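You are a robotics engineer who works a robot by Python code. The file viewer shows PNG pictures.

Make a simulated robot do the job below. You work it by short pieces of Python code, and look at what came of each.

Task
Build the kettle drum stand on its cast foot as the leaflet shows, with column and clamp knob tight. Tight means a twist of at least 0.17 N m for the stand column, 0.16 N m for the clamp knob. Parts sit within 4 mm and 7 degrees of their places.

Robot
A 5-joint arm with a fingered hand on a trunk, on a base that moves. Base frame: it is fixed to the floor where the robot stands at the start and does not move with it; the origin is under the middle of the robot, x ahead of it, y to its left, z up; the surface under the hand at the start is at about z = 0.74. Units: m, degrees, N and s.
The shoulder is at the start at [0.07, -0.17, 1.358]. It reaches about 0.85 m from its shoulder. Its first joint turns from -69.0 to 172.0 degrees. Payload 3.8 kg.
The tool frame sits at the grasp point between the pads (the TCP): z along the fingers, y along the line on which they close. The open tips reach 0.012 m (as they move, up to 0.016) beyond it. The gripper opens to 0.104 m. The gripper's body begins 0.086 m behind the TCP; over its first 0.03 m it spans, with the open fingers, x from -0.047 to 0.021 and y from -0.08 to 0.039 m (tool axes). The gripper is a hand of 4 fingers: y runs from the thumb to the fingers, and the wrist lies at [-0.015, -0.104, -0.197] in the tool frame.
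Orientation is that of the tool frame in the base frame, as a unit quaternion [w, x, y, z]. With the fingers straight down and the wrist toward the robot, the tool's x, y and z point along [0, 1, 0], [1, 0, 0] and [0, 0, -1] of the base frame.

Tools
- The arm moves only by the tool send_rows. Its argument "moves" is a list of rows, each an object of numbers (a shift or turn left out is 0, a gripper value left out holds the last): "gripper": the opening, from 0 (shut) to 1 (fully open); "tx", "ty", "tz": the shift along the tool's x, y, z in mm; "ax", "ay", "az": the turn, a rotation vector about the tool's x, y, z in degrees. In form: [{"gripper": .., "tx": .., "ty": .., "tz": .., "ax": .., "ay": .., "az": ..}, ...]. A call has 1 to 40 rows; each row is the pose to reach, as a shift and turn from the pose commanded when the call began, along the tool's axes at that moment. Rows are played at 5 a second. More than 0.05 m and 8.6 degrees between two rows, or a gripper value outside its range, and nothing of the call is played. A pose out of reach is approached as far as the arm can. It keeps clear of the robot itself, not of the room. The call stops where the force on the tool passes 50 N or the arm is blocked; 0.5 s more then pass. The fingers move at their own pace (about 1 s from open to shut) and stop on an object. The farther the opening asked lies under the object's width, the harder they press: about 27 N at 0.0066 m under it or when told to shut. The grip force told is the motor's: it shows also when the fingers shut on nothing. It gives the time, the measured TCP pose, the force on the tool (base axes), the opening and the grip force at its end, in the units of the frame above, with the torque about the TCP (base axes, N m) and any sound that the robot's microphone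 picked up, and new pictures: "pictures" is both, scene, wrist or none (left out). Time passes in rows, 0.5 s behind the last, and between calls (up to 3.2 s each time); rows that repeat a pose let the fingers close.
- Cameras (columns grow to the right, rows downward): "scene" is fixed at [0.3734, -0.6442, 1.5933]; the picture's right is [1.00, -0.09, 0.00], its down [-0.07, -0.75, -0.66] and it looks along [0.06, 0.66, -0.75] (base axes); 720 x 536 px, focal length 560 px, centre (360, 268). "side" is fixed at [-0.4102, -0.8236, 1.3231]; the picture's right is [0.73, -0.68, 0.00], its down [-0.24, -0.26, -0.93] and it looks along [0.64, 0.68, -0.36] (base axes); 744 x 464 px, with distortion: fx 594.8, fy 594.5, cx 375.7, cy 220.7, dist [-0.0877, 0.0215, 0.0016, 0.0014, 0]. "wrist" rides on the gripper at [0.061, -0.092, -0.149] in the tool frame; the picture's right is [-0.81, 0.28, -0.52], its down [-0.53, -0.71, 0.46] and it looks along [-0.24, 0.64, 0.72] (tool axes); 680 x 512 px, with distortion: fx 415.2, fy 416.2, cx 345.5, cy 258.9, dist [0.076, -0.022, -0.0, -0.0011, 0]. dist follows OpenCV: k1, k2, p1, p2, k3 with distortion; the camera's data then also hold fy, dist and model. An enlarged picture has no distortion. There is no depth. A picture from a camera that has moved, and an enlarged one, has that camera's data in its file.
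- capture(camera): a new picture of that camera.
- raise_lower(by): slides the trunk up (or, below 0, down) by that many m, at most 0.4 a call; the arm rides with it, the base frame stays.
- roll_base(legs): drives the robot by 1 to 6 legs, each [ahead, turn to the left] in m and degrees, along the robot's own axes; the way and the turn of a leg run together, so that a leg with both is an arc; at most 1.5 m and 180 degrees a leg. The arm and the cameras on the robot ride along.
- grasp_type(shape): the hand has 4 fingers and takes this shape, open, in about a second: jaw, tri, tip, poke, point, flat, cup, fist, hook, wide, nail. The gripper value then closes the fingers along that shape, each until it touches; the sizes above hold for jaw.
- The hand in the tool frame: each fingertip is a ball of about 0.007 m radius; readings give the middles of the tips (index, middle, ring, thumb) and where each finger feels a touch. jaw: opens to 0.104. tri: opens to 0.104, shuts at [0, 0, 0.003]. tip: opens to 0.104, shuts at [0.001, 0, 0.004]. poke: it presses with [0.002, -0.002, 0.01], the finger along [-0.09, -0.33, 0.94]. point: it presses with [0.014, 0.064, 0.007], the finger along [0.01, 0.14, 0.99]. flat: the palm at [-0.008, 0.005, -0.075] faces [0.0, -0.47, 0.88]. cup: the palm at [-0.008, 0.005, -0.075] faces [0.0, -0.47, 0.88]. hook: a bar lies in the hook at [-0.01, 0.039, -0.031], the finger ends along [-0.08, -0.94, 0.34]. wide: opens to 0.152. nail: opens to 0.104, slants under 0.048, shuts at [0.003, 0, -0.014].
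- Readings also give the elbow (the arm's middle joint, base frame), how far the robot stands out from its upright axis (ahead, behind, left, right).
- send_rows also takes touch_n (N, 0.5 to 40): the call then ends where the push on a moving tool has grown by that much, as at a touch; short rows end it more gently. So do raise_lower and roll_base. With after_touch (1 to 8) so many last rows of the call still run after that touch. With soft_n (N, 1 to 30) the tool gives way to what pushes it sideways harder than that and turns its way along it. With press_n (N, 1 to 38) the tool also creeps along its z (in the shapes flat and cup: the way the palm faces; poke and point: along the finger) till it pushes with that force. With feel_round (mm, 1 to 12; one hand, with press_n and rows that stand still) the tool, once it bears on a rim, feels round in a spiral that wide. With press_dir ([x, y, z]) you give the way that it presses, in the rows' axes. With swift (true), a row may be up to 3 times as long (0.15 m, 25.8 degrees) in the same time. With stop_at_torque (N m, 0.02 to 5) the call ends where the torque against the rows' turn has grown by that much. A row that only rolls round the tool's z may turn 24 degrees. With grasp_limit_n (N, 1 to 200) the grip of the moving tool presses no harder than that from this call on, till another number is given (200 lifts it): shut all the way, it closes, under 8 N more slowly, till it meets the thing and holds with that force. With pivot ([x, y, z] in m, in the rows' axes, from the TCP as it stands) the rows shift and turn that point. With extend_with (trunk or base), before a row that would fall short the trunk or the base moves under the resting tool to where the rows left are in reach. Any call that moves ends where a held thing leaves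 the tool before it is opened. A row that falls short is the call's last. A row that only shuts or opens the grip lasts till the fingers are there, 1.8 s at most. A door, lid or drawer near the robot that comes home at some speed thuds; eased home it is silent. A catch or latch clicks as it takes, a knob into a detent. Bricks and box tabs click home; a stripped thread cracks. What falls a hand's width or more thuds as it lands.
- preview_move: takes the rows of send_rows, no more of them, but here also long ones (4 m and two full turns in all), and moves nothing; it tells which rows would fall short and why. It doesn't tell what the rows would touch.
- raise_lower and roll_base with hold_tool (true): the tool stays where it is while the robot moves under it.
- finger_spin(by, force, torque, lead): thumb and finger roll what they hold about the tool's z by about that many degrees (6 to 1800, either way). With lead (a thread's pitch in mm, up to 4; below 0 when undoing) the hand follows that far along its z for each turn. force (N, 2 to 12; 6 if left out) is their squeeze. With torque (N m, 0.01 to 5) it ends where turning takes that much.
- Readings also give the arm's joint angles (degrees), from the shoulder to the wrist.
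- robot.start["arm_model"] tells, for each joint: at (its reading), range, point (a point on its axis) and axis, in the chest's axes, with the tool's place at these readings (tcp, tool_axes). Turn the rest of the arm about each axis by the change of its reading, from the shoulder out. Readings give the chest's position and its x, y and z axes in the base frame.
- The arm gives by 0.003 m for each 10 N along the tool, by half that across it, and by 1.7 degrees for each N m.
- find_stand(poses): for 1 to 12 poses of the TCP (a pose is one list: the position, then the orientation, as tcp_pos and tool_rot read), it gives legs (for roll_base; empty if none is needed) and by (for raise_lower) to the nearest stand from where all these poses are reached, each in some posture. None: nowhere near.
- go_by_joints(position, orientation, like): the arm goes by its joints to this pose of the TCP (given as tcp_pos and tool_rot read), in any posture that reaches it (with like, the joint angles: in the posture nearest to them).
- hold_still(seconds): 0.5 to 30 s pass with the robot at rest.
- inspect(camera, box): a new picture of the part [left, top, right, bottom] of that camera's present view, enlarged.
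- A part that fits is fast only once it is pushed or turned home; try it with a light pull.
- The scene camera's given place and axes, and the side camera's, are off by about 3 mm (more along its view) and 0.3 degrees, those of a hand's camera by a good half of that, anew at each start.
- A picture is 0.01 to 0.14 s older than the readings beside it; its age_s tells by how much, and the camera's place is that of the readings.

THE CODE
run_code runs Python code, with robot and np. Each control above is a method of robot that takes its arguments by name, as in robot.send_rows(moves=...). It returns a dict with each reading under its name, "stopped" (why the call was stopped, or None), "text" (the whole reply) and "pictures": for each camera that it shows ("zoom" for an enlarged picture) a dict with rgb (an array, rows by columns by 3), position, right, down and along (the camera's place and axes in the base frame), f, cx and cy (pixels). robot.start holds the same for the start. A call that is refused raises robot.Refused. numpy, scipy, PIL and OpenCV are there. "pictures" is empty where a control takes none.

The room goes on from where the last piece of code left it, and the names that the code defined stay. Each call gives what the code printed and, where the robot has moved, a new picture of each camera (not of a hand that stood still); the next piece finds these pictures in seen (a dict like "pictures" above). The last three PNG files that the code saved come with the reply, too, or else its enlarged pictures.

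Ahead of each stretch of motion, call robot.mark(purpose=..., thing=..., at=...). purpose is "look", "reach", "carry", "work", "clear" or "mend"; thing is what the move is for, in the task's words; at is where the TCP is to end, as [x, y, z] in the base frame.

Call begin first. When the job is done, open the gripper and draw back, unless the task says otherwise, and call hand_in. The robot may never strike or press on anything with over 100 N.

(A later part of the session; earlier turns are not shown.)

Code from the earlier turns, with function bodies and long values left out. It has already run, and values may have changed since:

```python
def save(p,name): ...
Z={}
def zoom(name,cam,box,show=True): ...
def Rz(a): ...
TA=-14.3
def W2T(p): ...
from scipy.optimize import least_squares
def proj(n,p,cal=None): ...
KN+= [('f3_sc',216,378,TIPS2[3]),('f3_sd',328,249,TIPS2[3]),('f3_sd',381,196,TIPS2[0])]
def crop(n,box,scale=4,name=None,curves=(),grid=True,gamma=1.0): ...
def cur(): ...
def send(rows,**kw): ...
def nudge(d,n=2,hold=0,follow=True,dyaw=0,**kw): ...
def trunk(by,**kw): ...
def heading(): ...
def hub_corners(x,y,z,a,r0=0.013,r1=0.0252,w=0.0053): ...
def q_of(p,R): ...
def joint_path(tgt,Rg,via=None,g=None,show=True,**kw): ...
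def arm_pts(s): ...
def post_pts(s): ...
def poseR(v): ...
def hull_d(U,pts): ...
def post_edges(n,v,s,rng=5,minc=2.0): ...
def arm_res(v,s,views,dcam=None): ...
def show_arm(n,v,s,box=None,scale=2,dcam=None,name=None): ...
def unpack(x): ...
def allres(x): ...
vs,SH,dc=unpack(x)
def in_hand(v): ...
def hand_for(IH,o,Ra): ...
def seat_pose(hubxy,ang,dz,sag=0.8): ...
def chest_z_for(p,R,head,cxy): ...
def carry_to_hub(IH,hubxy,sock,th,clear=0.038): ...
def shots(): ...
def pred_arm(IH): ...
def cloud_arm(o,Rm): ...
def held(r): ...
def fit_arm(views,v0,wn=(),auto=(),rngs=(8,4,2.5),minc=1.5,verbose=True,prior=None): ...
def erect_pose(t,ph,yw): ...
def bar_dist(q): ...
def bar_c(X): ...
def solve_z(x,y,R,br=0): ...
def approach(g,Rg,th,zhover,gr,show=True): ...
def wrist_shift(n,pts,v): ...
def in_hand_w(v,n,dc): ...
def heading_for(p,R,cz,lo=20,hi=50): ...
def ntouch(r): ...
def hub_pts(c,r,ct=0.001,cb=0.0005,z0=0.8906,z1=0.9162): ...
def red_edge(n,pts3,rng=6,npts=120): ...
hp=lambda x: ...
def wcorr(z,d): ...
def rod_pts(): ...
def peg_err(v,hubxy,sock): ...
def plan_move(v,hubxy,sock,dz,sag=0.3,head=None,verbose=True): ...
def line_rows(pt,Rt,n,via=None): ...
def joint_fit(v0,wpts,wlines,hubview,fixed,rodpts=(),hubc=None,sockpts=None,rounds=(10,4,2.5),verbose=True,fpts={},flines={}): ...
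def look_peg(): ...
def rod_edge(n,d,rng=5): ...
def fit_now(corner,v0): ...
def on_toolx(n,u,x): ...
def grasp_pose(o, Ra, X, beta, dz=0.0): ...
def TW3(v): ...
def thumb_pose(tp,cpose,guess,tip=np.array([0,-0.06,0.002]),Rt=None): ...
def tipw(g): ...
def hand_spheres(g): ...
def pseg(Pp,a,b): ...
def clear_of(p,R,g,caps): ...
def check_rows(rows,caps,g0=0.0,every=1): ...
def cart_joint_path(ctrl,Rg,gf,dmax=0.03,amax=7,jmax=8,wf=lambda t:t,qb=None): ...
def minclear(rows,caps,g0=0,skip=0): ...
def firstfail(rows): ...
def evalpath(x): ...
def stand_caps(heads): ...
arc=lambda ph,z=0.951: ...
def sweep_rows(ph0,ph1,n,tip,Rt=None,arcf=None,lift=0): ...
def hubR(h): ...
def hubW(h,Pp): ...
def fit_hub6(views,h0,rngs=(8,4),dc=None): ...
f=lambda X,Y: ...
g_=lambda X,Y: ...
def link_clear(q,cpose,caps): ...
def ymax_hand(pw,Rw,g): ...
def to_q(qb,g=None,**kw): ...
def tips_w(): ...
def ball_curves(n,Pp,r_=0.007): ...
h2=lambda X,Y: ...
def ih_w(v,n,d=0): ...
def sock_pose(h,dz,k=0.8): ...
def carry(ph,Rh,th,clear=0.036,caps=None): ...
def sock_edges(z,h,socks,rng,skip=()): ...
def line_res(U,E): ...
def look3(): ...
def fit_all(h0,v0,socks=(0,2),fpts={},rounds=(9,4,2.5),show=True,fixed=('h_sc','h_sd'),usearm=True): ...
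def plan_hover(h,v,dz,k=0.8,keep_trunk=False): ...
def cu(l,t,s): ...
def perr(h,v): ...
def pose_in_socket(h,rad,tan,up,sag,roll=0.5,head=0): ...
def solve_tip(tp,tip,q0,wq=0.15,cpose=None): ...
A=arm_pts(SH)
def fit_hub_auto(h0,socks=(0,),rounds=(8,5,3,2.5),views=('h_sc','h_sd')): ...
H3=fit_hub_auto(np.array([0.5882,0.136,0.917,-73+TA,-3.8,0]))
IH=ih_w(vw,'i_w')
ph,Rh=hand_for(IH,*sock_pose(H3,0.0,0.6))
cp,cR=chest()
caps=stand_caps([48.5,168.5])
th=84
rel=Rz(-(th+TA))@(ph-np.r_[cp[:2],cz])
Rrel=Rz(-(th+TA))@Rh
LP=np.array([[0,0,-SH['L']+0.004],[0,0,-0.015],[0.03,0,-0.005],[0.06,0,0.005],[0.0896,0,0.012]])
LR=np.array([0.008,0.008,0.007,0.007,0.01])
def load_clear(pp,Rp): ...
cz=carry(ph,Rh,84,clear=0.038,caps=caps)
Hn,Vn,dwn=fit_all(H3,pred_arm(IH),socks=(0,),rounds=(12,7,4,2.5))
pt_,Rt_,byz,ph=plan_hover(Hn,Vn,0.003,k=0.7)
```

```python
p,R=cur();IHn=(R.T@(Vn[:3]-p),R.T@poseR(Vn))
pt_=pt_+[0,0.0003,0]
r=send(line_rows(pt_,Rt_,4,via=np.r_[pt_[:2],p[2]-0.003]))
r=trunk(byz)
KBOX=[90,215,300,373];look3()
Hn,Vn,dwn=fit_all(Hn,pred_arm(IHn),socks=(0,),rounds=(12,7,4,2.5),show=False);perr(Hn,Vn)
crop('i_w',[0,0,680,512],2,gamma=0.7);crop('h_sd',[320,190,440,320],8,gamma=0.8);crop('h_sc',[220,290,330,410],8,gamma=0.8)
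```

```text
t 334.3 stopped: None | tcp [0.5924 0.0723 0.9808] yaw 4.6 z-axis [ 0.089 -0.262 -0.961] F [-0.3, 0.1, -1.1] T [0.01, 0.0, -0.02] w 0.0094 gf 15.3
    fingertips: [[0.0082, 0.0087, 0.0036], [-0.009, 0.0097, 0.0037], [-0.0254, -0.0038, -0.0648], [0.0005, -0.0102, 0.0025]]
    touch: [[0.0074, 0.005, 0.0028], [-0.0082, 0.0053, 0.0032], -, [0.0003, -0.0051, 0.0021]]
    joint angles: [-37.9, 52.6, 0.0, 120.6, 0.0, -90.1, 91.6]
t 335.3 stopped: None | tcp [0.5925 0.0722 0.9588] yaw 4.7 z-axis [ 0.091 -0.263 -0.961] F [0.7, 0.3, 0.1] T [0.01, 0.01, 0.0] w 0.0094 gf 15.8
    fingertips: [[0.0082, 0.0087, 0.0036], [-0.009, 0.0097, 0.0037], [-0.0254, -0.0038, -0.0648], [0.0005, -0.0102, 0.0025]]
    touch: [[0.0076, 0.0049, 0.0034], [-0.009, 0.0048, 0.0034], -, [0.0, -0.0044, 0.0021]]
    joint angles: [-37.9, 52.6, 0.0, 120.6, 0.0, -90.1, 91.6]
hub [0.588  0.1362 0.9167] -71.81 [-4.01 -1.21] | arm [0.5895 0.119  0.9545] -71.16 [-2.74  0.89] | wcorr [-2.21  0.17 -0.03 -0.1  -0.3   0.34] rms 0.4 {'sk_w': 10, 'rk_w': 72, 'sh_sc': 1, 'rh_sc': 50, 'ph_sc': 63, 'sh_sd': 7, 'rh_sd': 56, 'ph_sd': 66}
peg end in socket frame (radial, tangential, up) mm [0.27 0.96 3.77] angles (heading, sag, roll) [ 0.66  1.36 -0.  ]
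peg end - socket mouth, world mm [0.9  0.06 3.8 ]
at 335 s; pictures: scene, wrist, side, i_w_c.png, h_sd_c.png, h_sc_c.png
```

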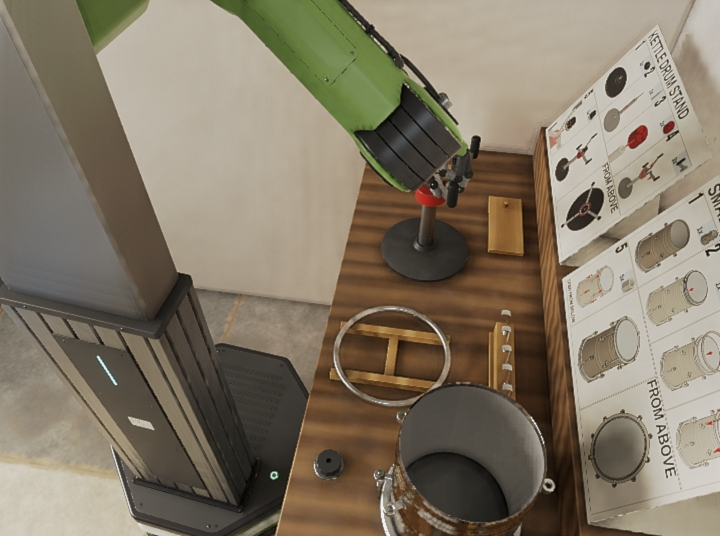

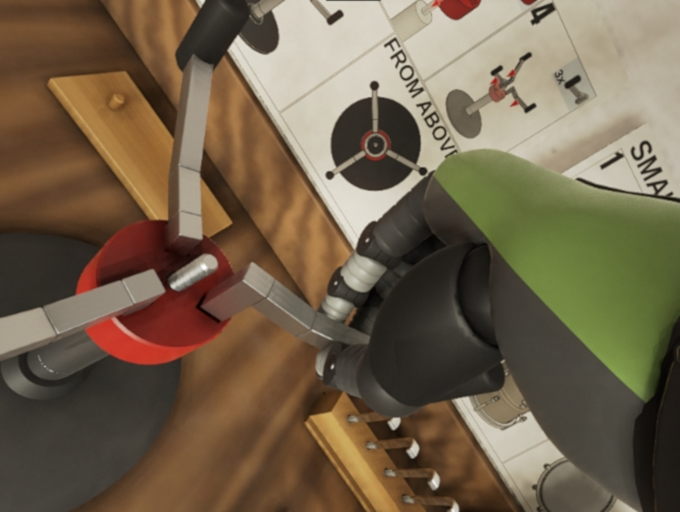

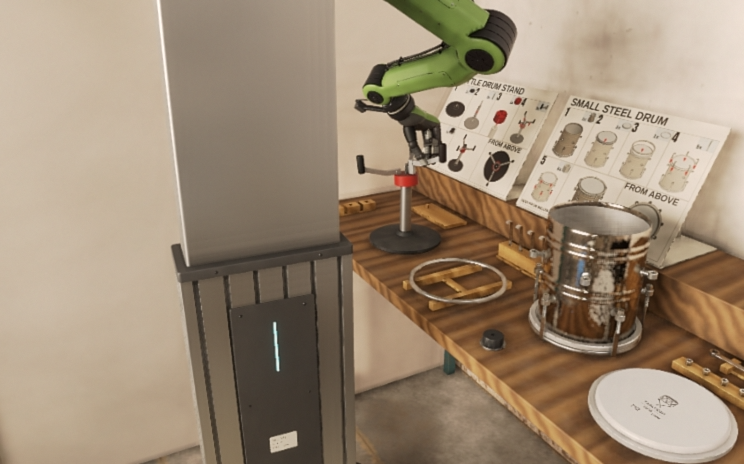

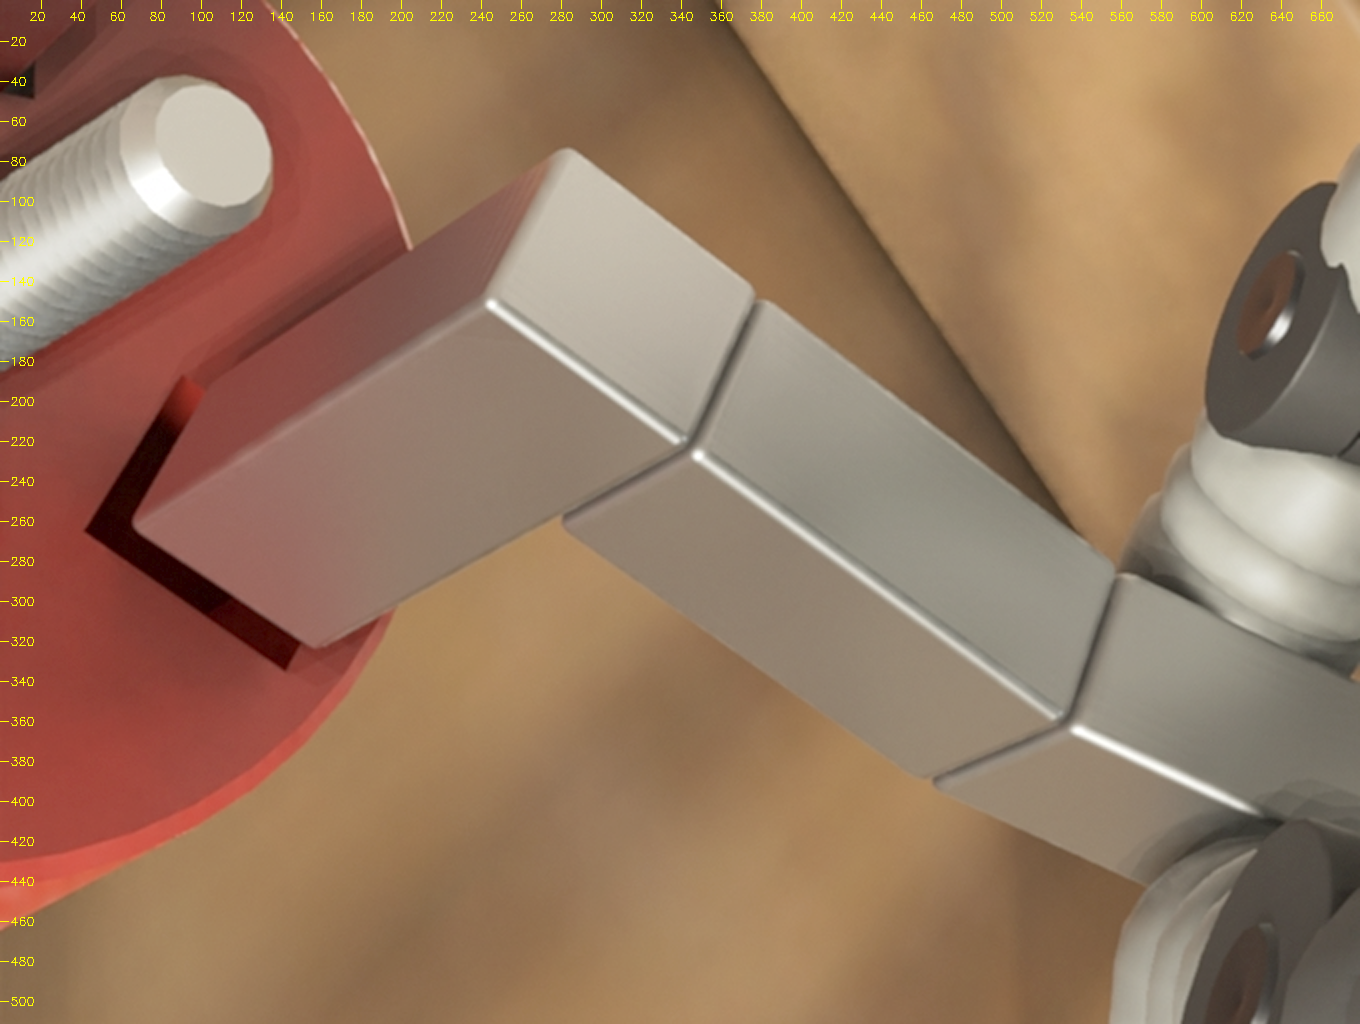

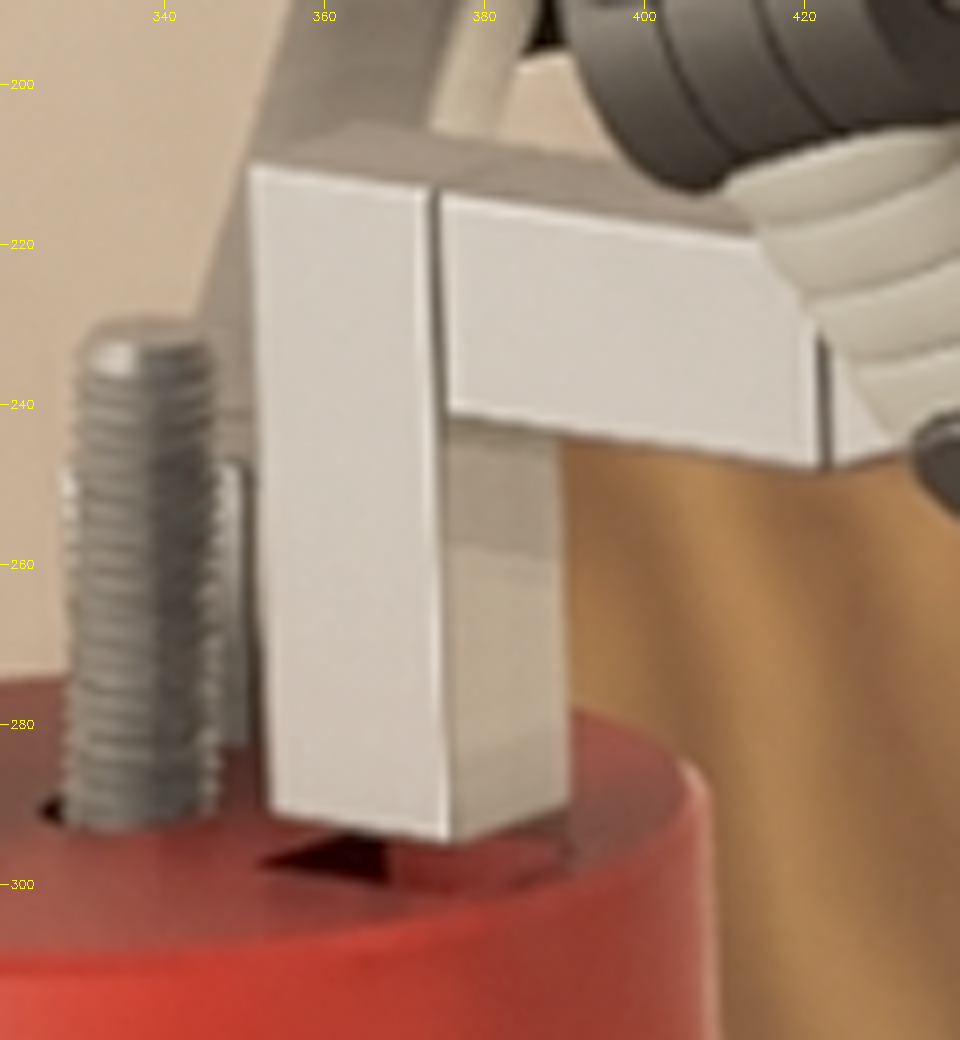

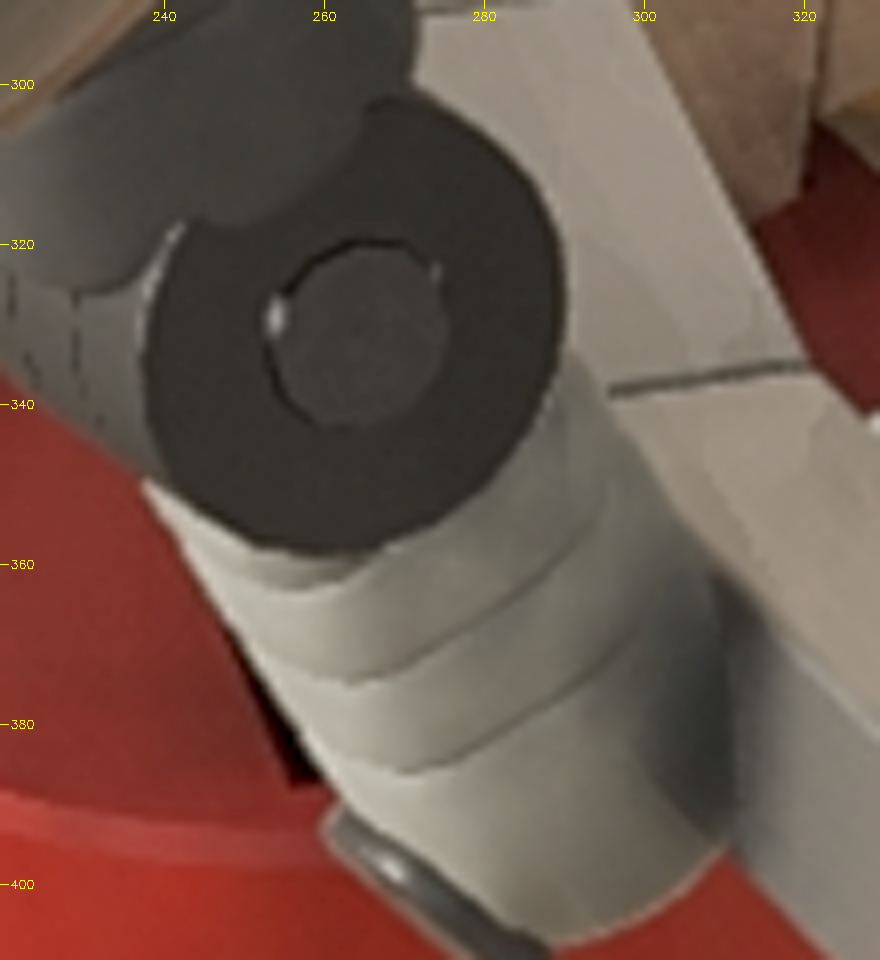

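```python
IW={'pts':{'tbr':h2(568,144),'tbl':h2(487,302),'tsr':h2(761,291),'tsl':h2(691,448),'usl':h2(561,516),'bbl':h2(129,523),'bsl':h2(317,652),'bbr':h2(207,386),'tkr':h2(1118,568),'tkl':h2(1066,723),'ukl':h2(928,782)},
    'lines':[(('ukl','ujl'),h2(1145,886)),(('tkr','tjr'),h2(1358,683)),(('tkl','tjl'),h2(1258,812))]}
a_=cu(320,190,8);b_=cu(220,290,8)
FP={'h_sd':{'tbl':a_(250,166),'bbl':a_(272,808),'bsl':a_(452,845),'bsr':a_(570,808),'ukl':a_(826,470),'tsl':a_(435,190)},'h_sc':{'tkr':b_(813,367)}}
HC0=hub_corners(0,0,0,0,0.01275,0.0253,0.0053)
Hn,Vn,dwn=fit_all(Hn,Vn,socks=(0,),fpts=FP,rounds=(7,4,2.5),show=False);perr(Hn,Vn)
def local(hh,vv,dw_,spts,fp):
    # shift-only refinement of the peg against the socket, from the corners near the mouth
    zt=wcorr(Z['i_w'],dw_);U=proj(zt,hubW(hh,HC0));off=np.mean([u-U[i] for i,u in spts.items()],0)
    print('socket corner residuals',{i:(u-U[i]).round(1) for i,u in spts.items()})
    def res(d):
        o=vv[:3]+d*0.001;out=[(proj(zt,poseR(vv)@A[k]+o)+off-IW['pts'][k])*0.5 for k in ('bbl','bsl','bbr')]
        for n in fp: out+=[(proj(Z[n],poseR(vv)@A[k]+o)-u)*(1.5 if k[0]=='b' or n=='h_sc' else 0.5) for k,u in fp[n].items()]
        return np.concatenate(out)
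    so=least_squares(res,np.zeros(3));v=vv.copy();v[:3]+=so.x*0.001;print('local shift',so.x.round(2),'res',so.fun.round(1))
    e=perr(hh,v)
    print('corners at contact (r,t):',{k:(hubR(hh).T@(poseR(v)@A[k]+v[:3]-[0,0,e[2]]-hh[:3])*1000).round(2) for k in ('bbl','bbr','bsl','bsr')},'socket r 12.75..25.3, t +-5.3')
    return v
Vl=local(Hn,Vn,dwn,{0:h2(84,530),1:h2(287,671),3:h2(184,374)},FP)
```

```text
hub [0.588  0.1361 0.9167] -71.86 [-3.8  -1.24] | arm [0.5881 0.1186 0.9538] -70.28 [-3.17  0.78] | wcorr [-1.52  0.95 -0.15 -0.12 -0.24 -0.14] rms 0.53 {'sk_w': 10, 'rk_w': 72, 'sh_sc': 2, 'rh_sc': 53, 'ph_sc': 61, 'sh_sd': 8, 'rh_sd': 57, 'ph_sd': 66}
peg end in socket frame (radial, tangential, up) mm [ 0.62 -0.47  3.15] angles (heading, sag, roll) [ 1.6   0.73 -0.09]
peg end - socket mouth, world mm [-0.5  -0.44  3.18]
socket corner residuals {0: array([-0.1, -0.7]), 1: array([1.1, 0.4]), 3: array([ 1.4, -0.9])}
local shift [ 0.08  0.08 -0.23] res [ 0.   0.3 -0.1 -0.6  1.4 -1.9 -0.3  0.4 -1.   0.5 -0.5 -0.7 -0.2 -1.9
 -0.4  0.3 -0.4  0.7 -1.1  3. ]
peg end - socket mouth, world mm [-0.42 -0.36  2.94]
corners at contact (r,t): {'bbl': array([13.52, -5.43,  0.07]), 'bbr': array([13.25,  4.22,  0.05]), 'bsl': array([25.11, -5.11, -0.08]), 'bsr': array([24.84,  4.54, -0.1 ])} socket r 12.75..25.3, t +-5.3
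at 335 s; pictures: none, as the robot has not moved
```

```python
r=nudge([0.00045,0.0001,-0.001],n=1,follow=False)
look3()
crop('i_w',[0,120,300,400],4,gamma=0.7);crop('h_sd',[320,190,440,320],8,gamma=0.8);crop('h_sc',[220,290,330,410],8,gamma=0.8)
```

```text
t 336.0 stopped: None | tcp [0.5931 0.0736 0.9558] yaw 4.6 z-axis [ 0.086 -0.262 -0.961] F [-0.5, 1.0, 0.0] T [-0.04, -0.03, 0.01] w 0.0094 gf 16.0
    fingertips: [[0.0082, 0.0087, 0.0036], [-0.009, 0.0097, 0.0037], [-0.0254, -0.0038, -0.0648], [0.0005, -0.0102, 0.0025]]
    touch: [[0.0081, 0.0048, 0.0027], [-0.0083, 0.0049, 0.0037], -, [0.0005, -0.0055, 0.002]]
    joint angles: [-37.6, 52.3, 0.0, 120.1, 0.0, -89.8, 91.2]
at 336 s; pictures: scene, wrist, side, i_w_c.png, h_sd_c.png, h_sc_c.png
```

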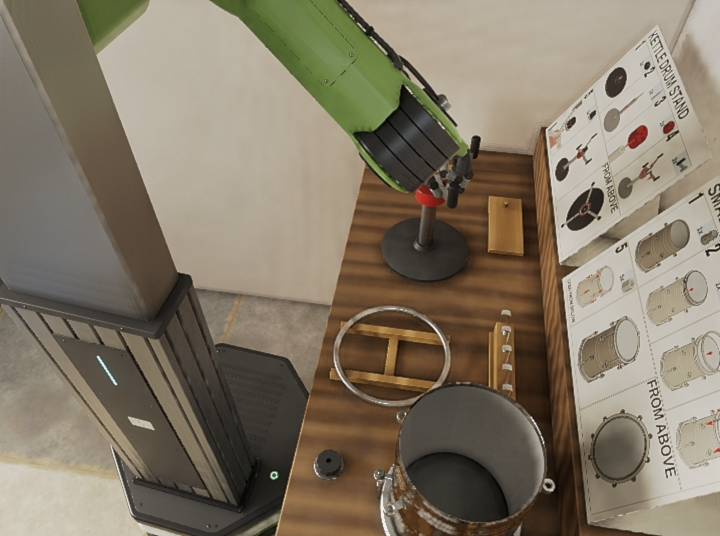

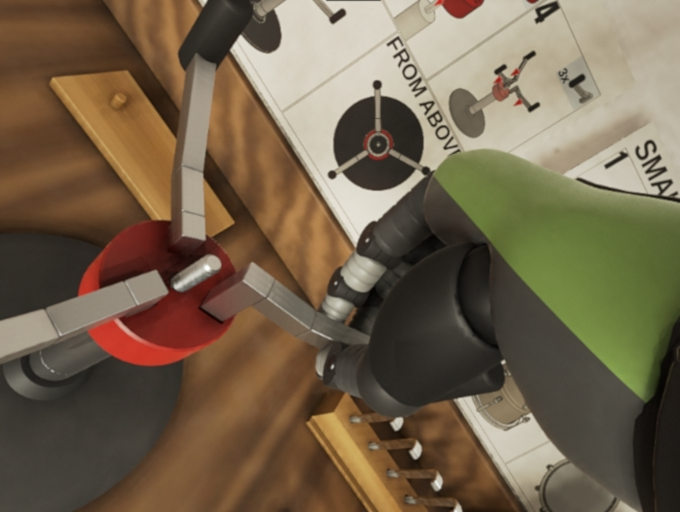

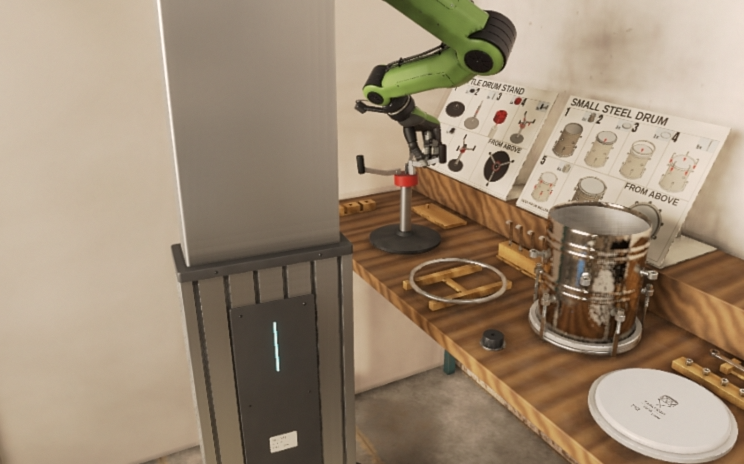

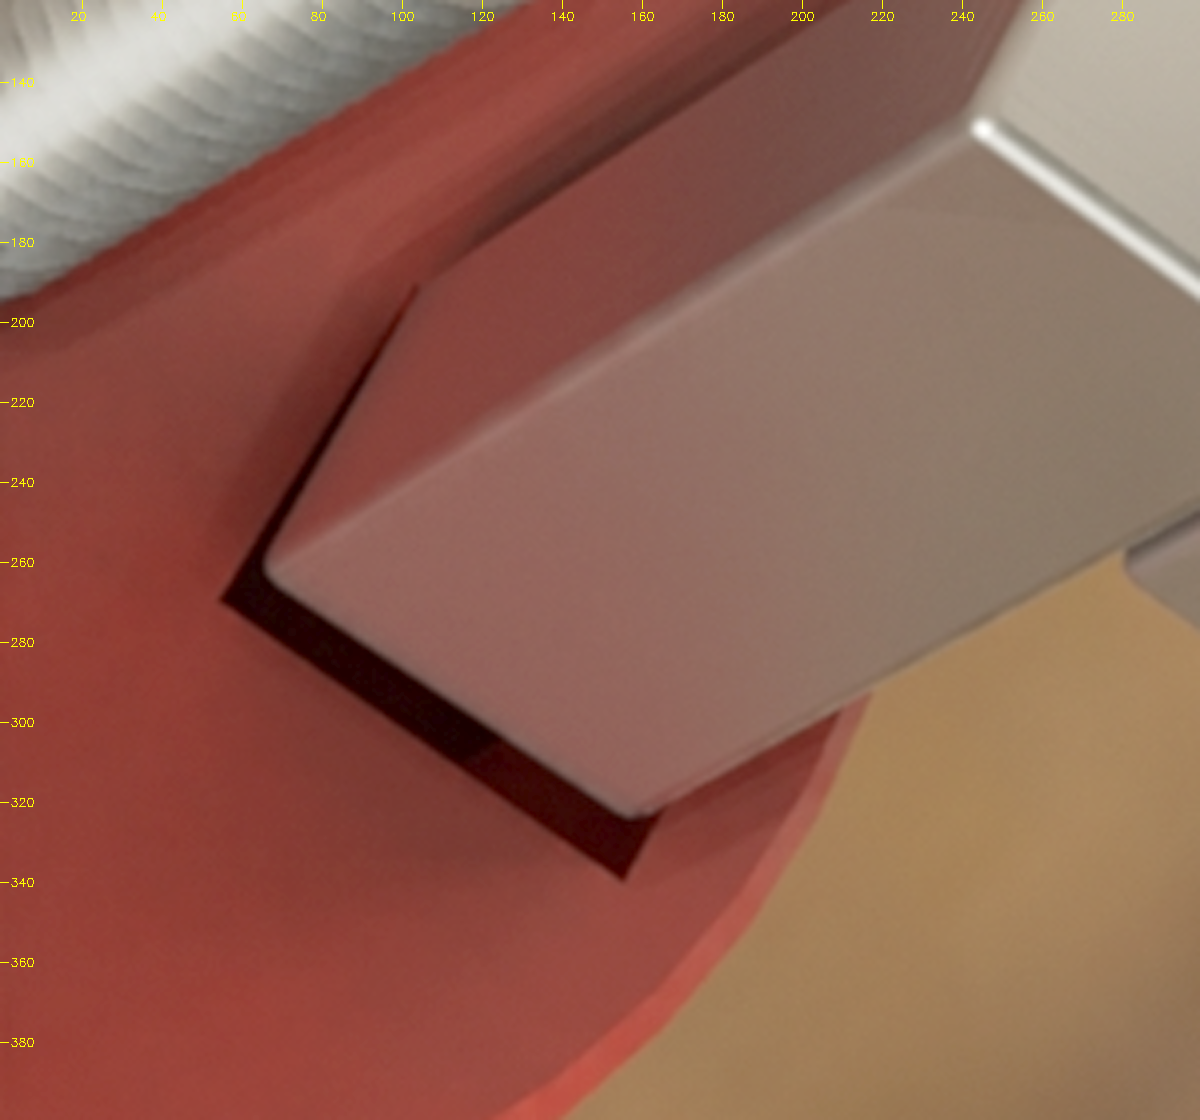

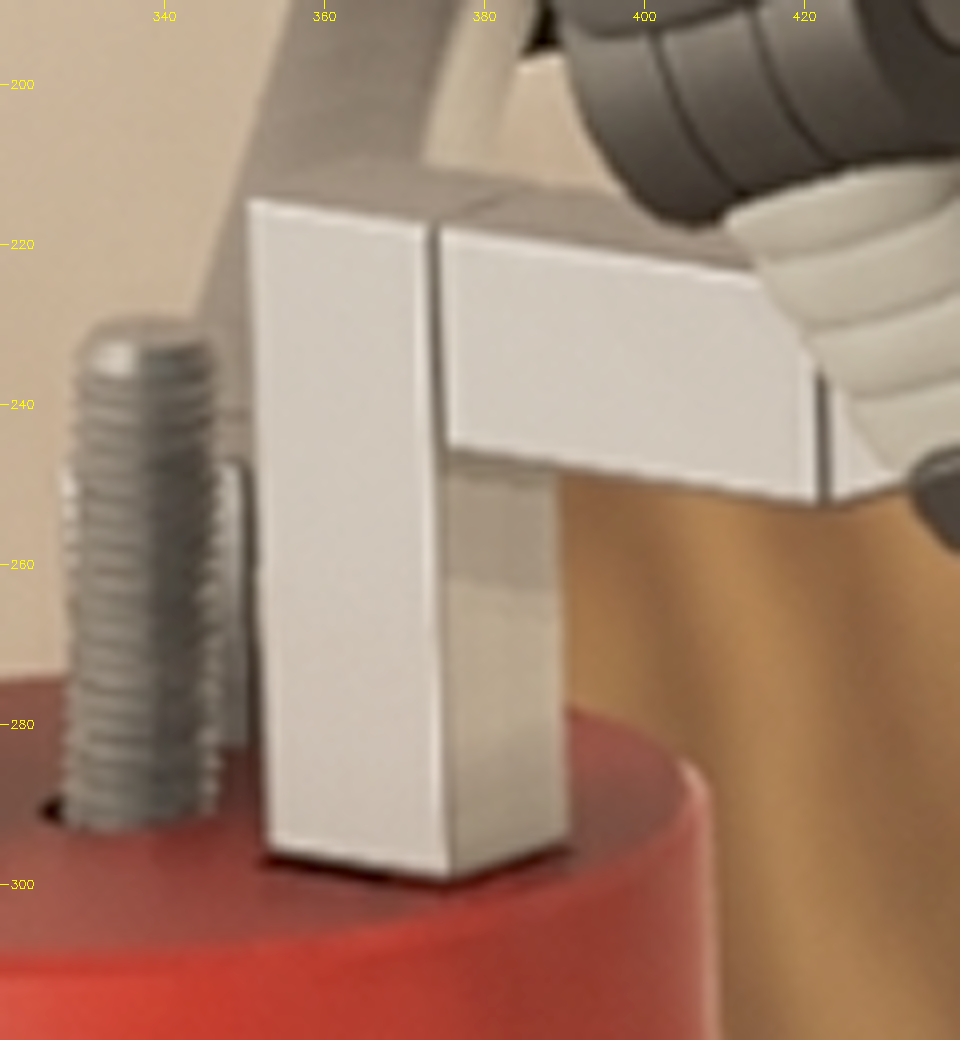

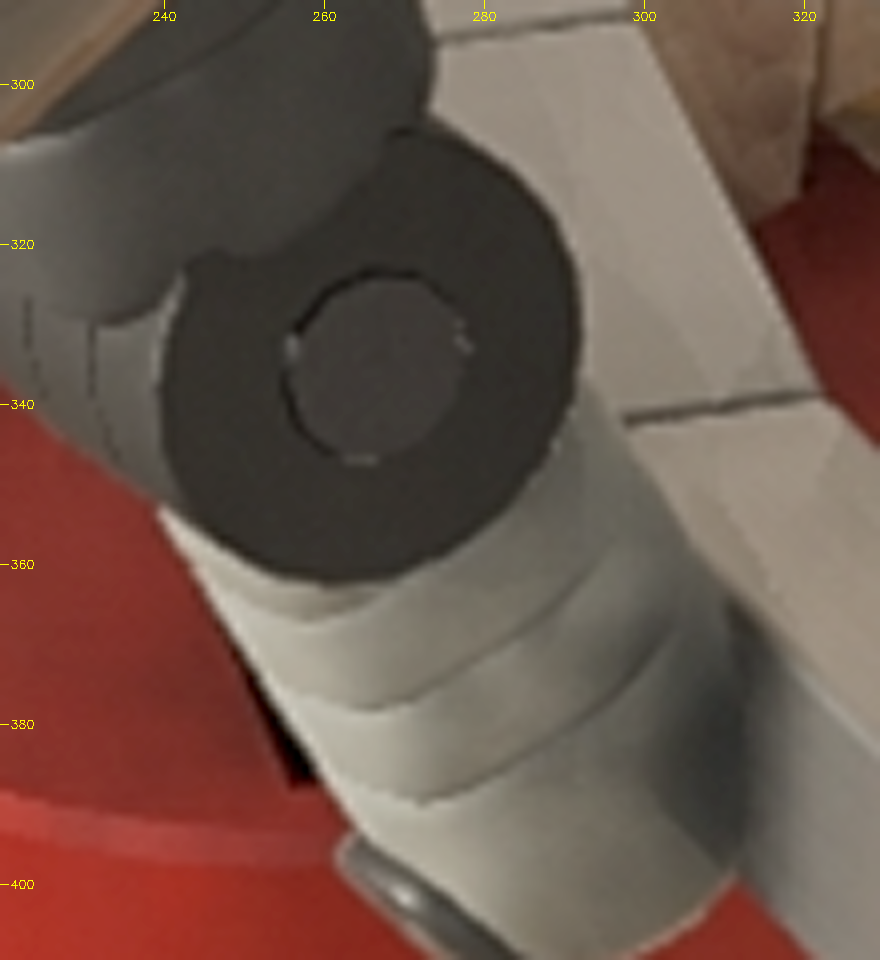

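```python
r=nudge([-0.0002,-0.0005,0.0],n=1,follow=False)
look3()
crop('i_w',[0,120,300,400],4,gamma=0.7);crop('h_sd',[320,190,440,320],8,gamma=0.8)
```

```text
t 336.3 stopped: None | tcp [0.5926 0.0717 0.9574] yaw 4.6 z-axis [ 0.086 -0.262 -0.961] F [-0.4, -0.1, 0.0] T [0.02, -0.01, 0.0] w 0.0094 gf 15.7
    fingertips: [[0.0082, 0.0087, 0.0036], [-0.009, 0.0097, 0.0037], [-0.0254, -0.0038, -0.0648], [0.0005, -0.0102, 0.0025]]
    touch: [[0.0075, 0.0052, 0.0027], [-0.0094, 0.0049, 0.0032], -, [0.0003, -0.0049, 0.0019]]
    joint angles: [-37.7, 52.4, 0.0, 120.2, 0.0, -89.8, 91.4]
at 336 s; pictures: scene, wrist, side, i_w_c.png, h_sd_c.png
```

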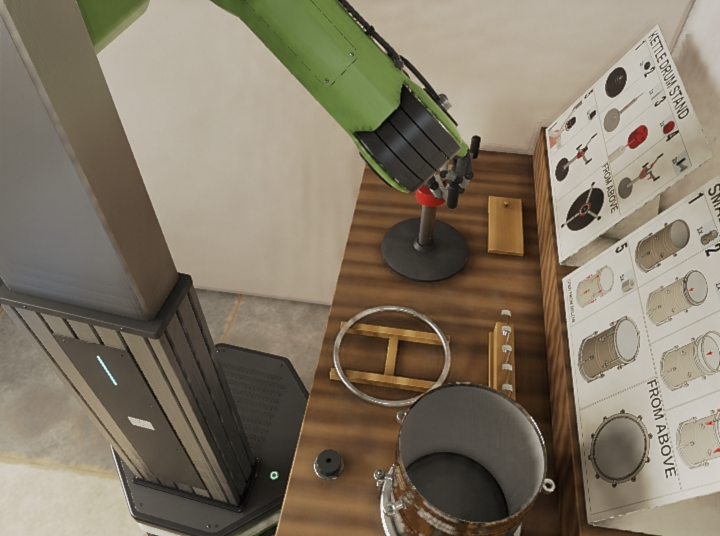

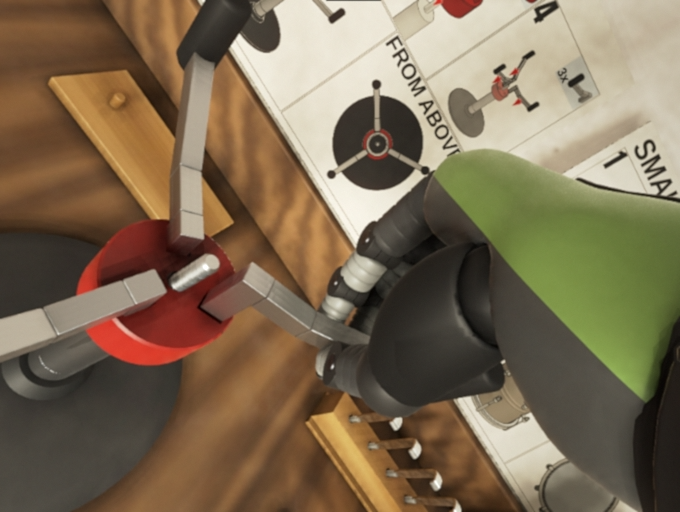

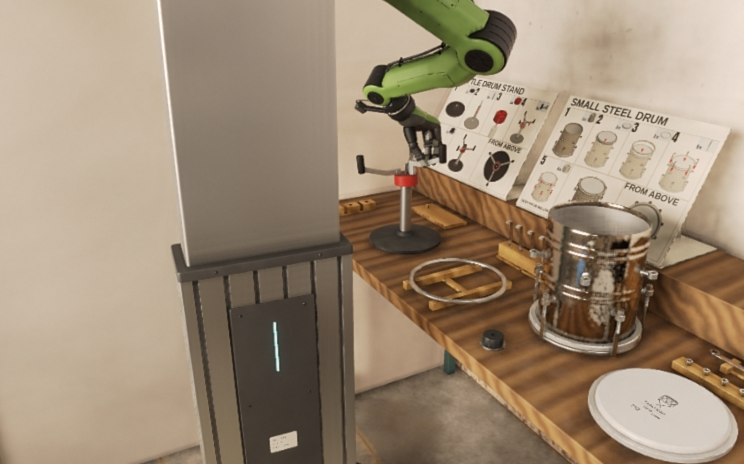

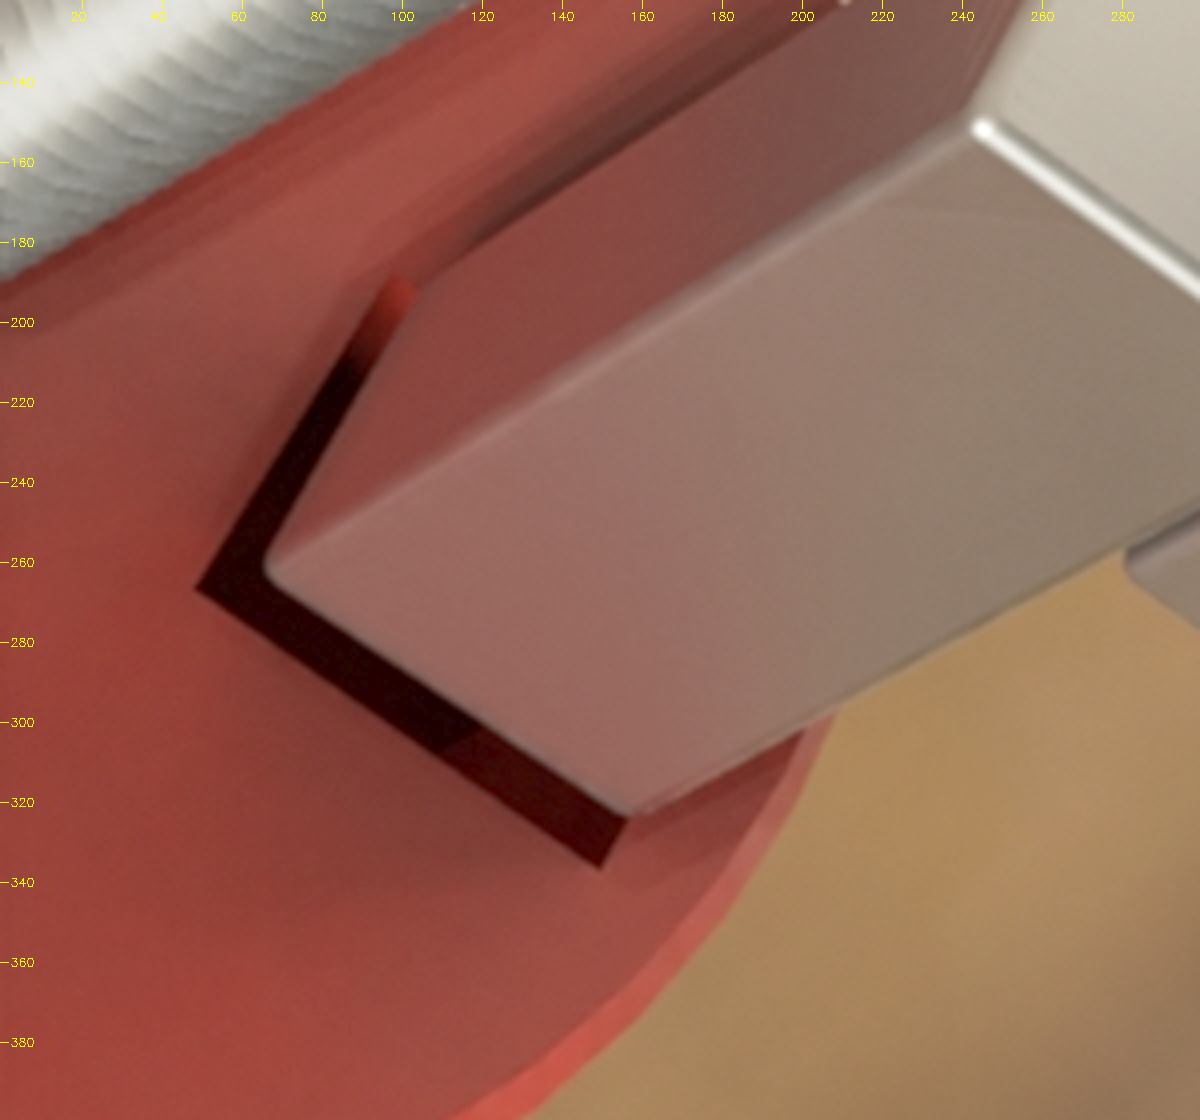

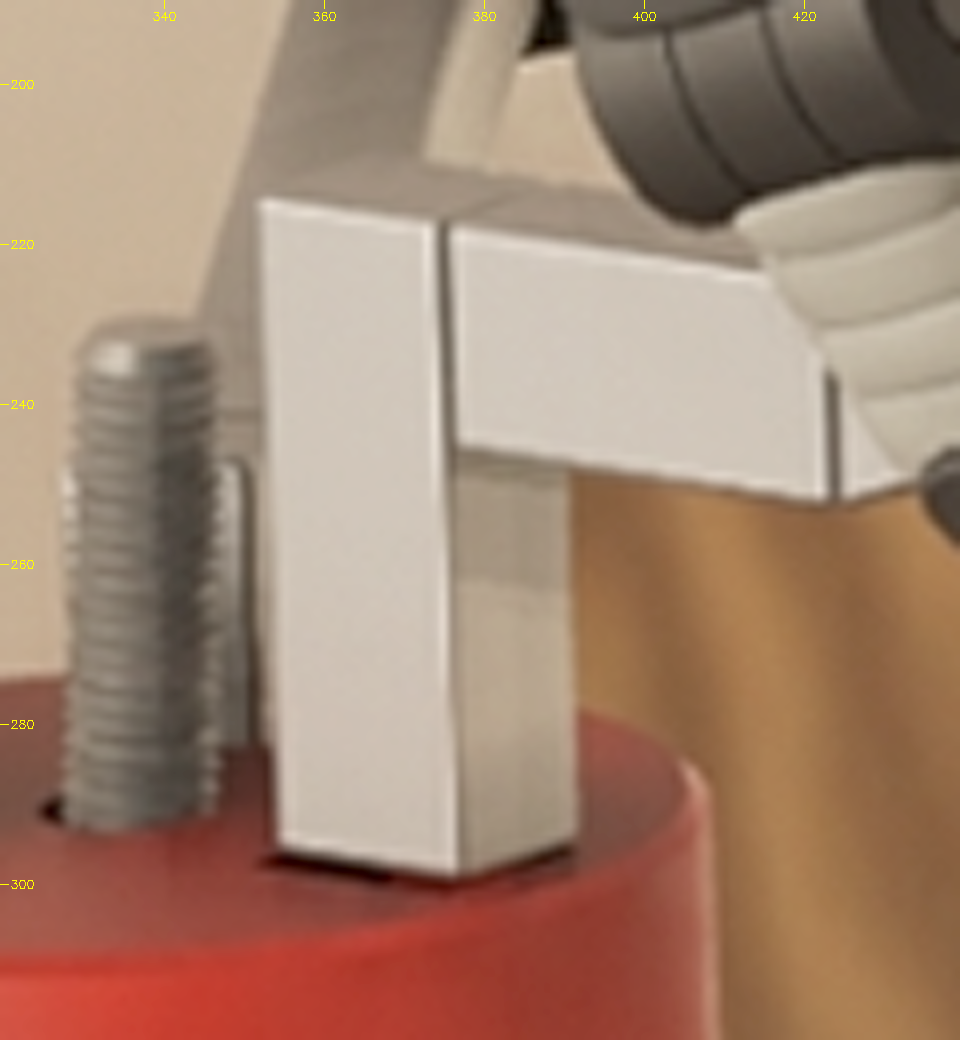

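```python
r=trunk(-0.023,touch_n=2.5)
look3();save(Z['i_w'],'i_w.png');crop('h_sd',[200,130,620,400],3,gamma=0.8)
```

```text
t 338.4 stopped: None | tcp [0.5923 0.072  0.9338] yaw 4.6 z-axis [ 0.086 -0.262 -0.961] F [0.1, -1.4, 1.1] T [0.04, 0.0, -0.01] w 0.0091 gf 16.6
    fingertips: [[0.0082, 0.0087, 0.0036], [-0.009, 0.0097, 0.0037], [-0.0254, -0.0038, -0.0648], [0.0005, -0.0102, 0.0025]]
    touch: [[0.009, 0.0044, 0.0033], [-0.0086, 0.0037, 0.0025], -, [-0.0007, -0.0055, 0.002]]
    joint angles: [-37.8, 52.4, 0.0, 120.2, 0.0, -89.7, 91.4]
at 338 s; pictures: scene, wrist, side, i_w.png, h_sd_c.png
```

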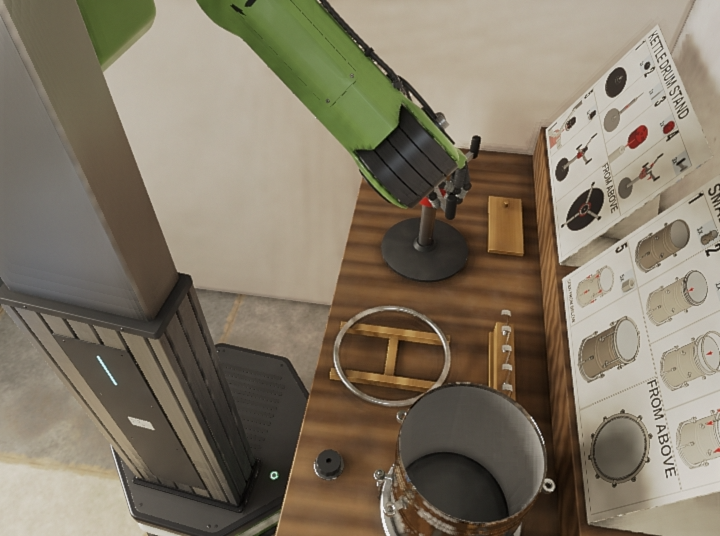

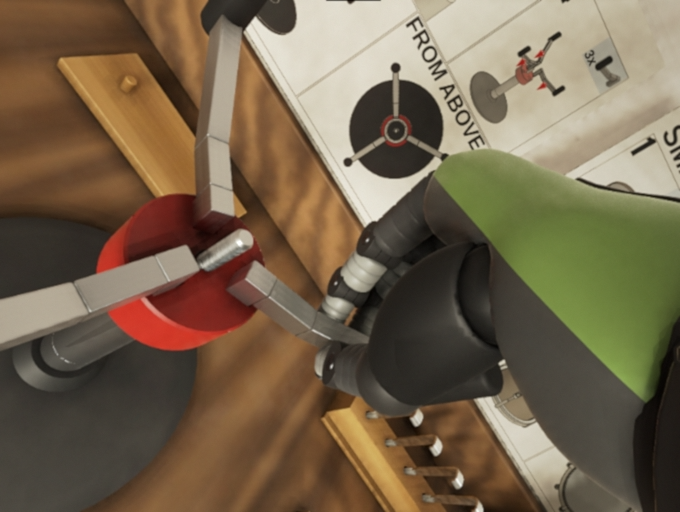

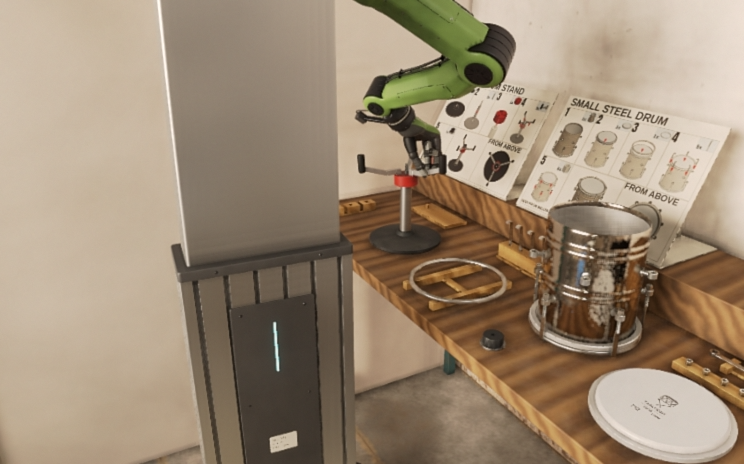

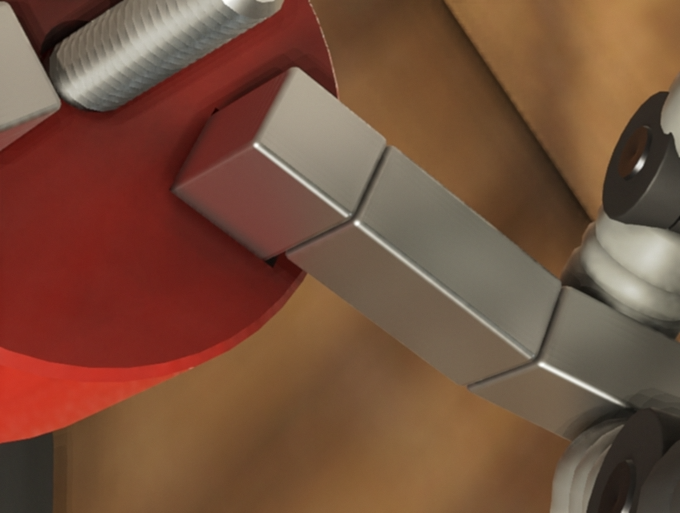

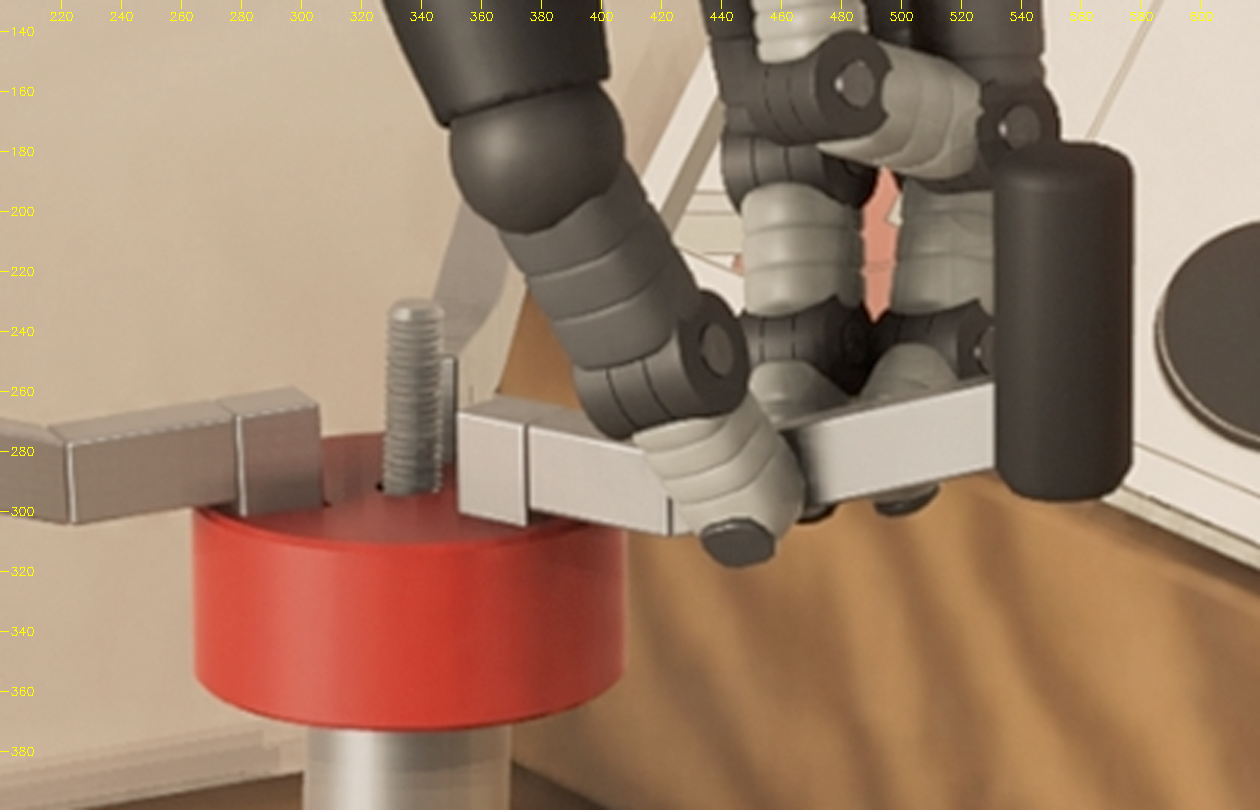

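```python
zoom('n_sc','scene',[268,420,388,510]);zoom('n_sd','side',[430,300,554,377]);zoom('n_sc2','scene',[250,360,490,536])
print(KN)
```

```text
[('f2_sc', 469, 256, array([0.6035, 0.0133, 1.0253])), ('f2_sc', 516, 293, array([ 0.6133, -0.0021,  1.0249])), ('f2_sc', 564, 317, array([ 0.6218, -0.0165,  1.0293])), ('f2_sc', 134, 444, array([ 0.5048, -0.0484,  1.0267])), ('f2_sd', 336, 278, array([0.6035, 0.0133, 1.0253])), ('f2_sd', 382, 284, array([ 0.6133, -0.0021,  1.0249])), ('f2_sd', 426.5, 277, array([ 0.6218, -0.0165,  1.0293])), ('f2_sd', 288.5, 350, array([ 0.5048, -0.0484,  1.0267])), ('fing_sc', 595, 332, array([ 0.4646, -0.2929,  1.0288])), ('fing_sc', 83, 281, array([ 0.3468, -0.2643,  1.0265])), ('fing_sd', 408, 265, array([ 0.463 , -0.258 ,  1.0247])), ('fing_sd', 461, 280, array([ 0.4642, -0.2762,  1.0243])), ('fing_sd', 511, 278, array([ 0.4646, -0.2929,  1.0288])), ('fing_sd', 185, 349, array([ 0.3468, -0.2643,  1.0265])), ('f3_sc', 216, 378, array([0.7386, 0.2152, 0.9569])), ('f3_sd', 328, 249, array([0.7386, 0.2152, 0.9569])), ('f3_sd', 381, 196, array([0.8403, 0.2726, 0.9572]))]
at 338 s; pictures: n_sc.png, n_sd.png, n_sc2.png
```

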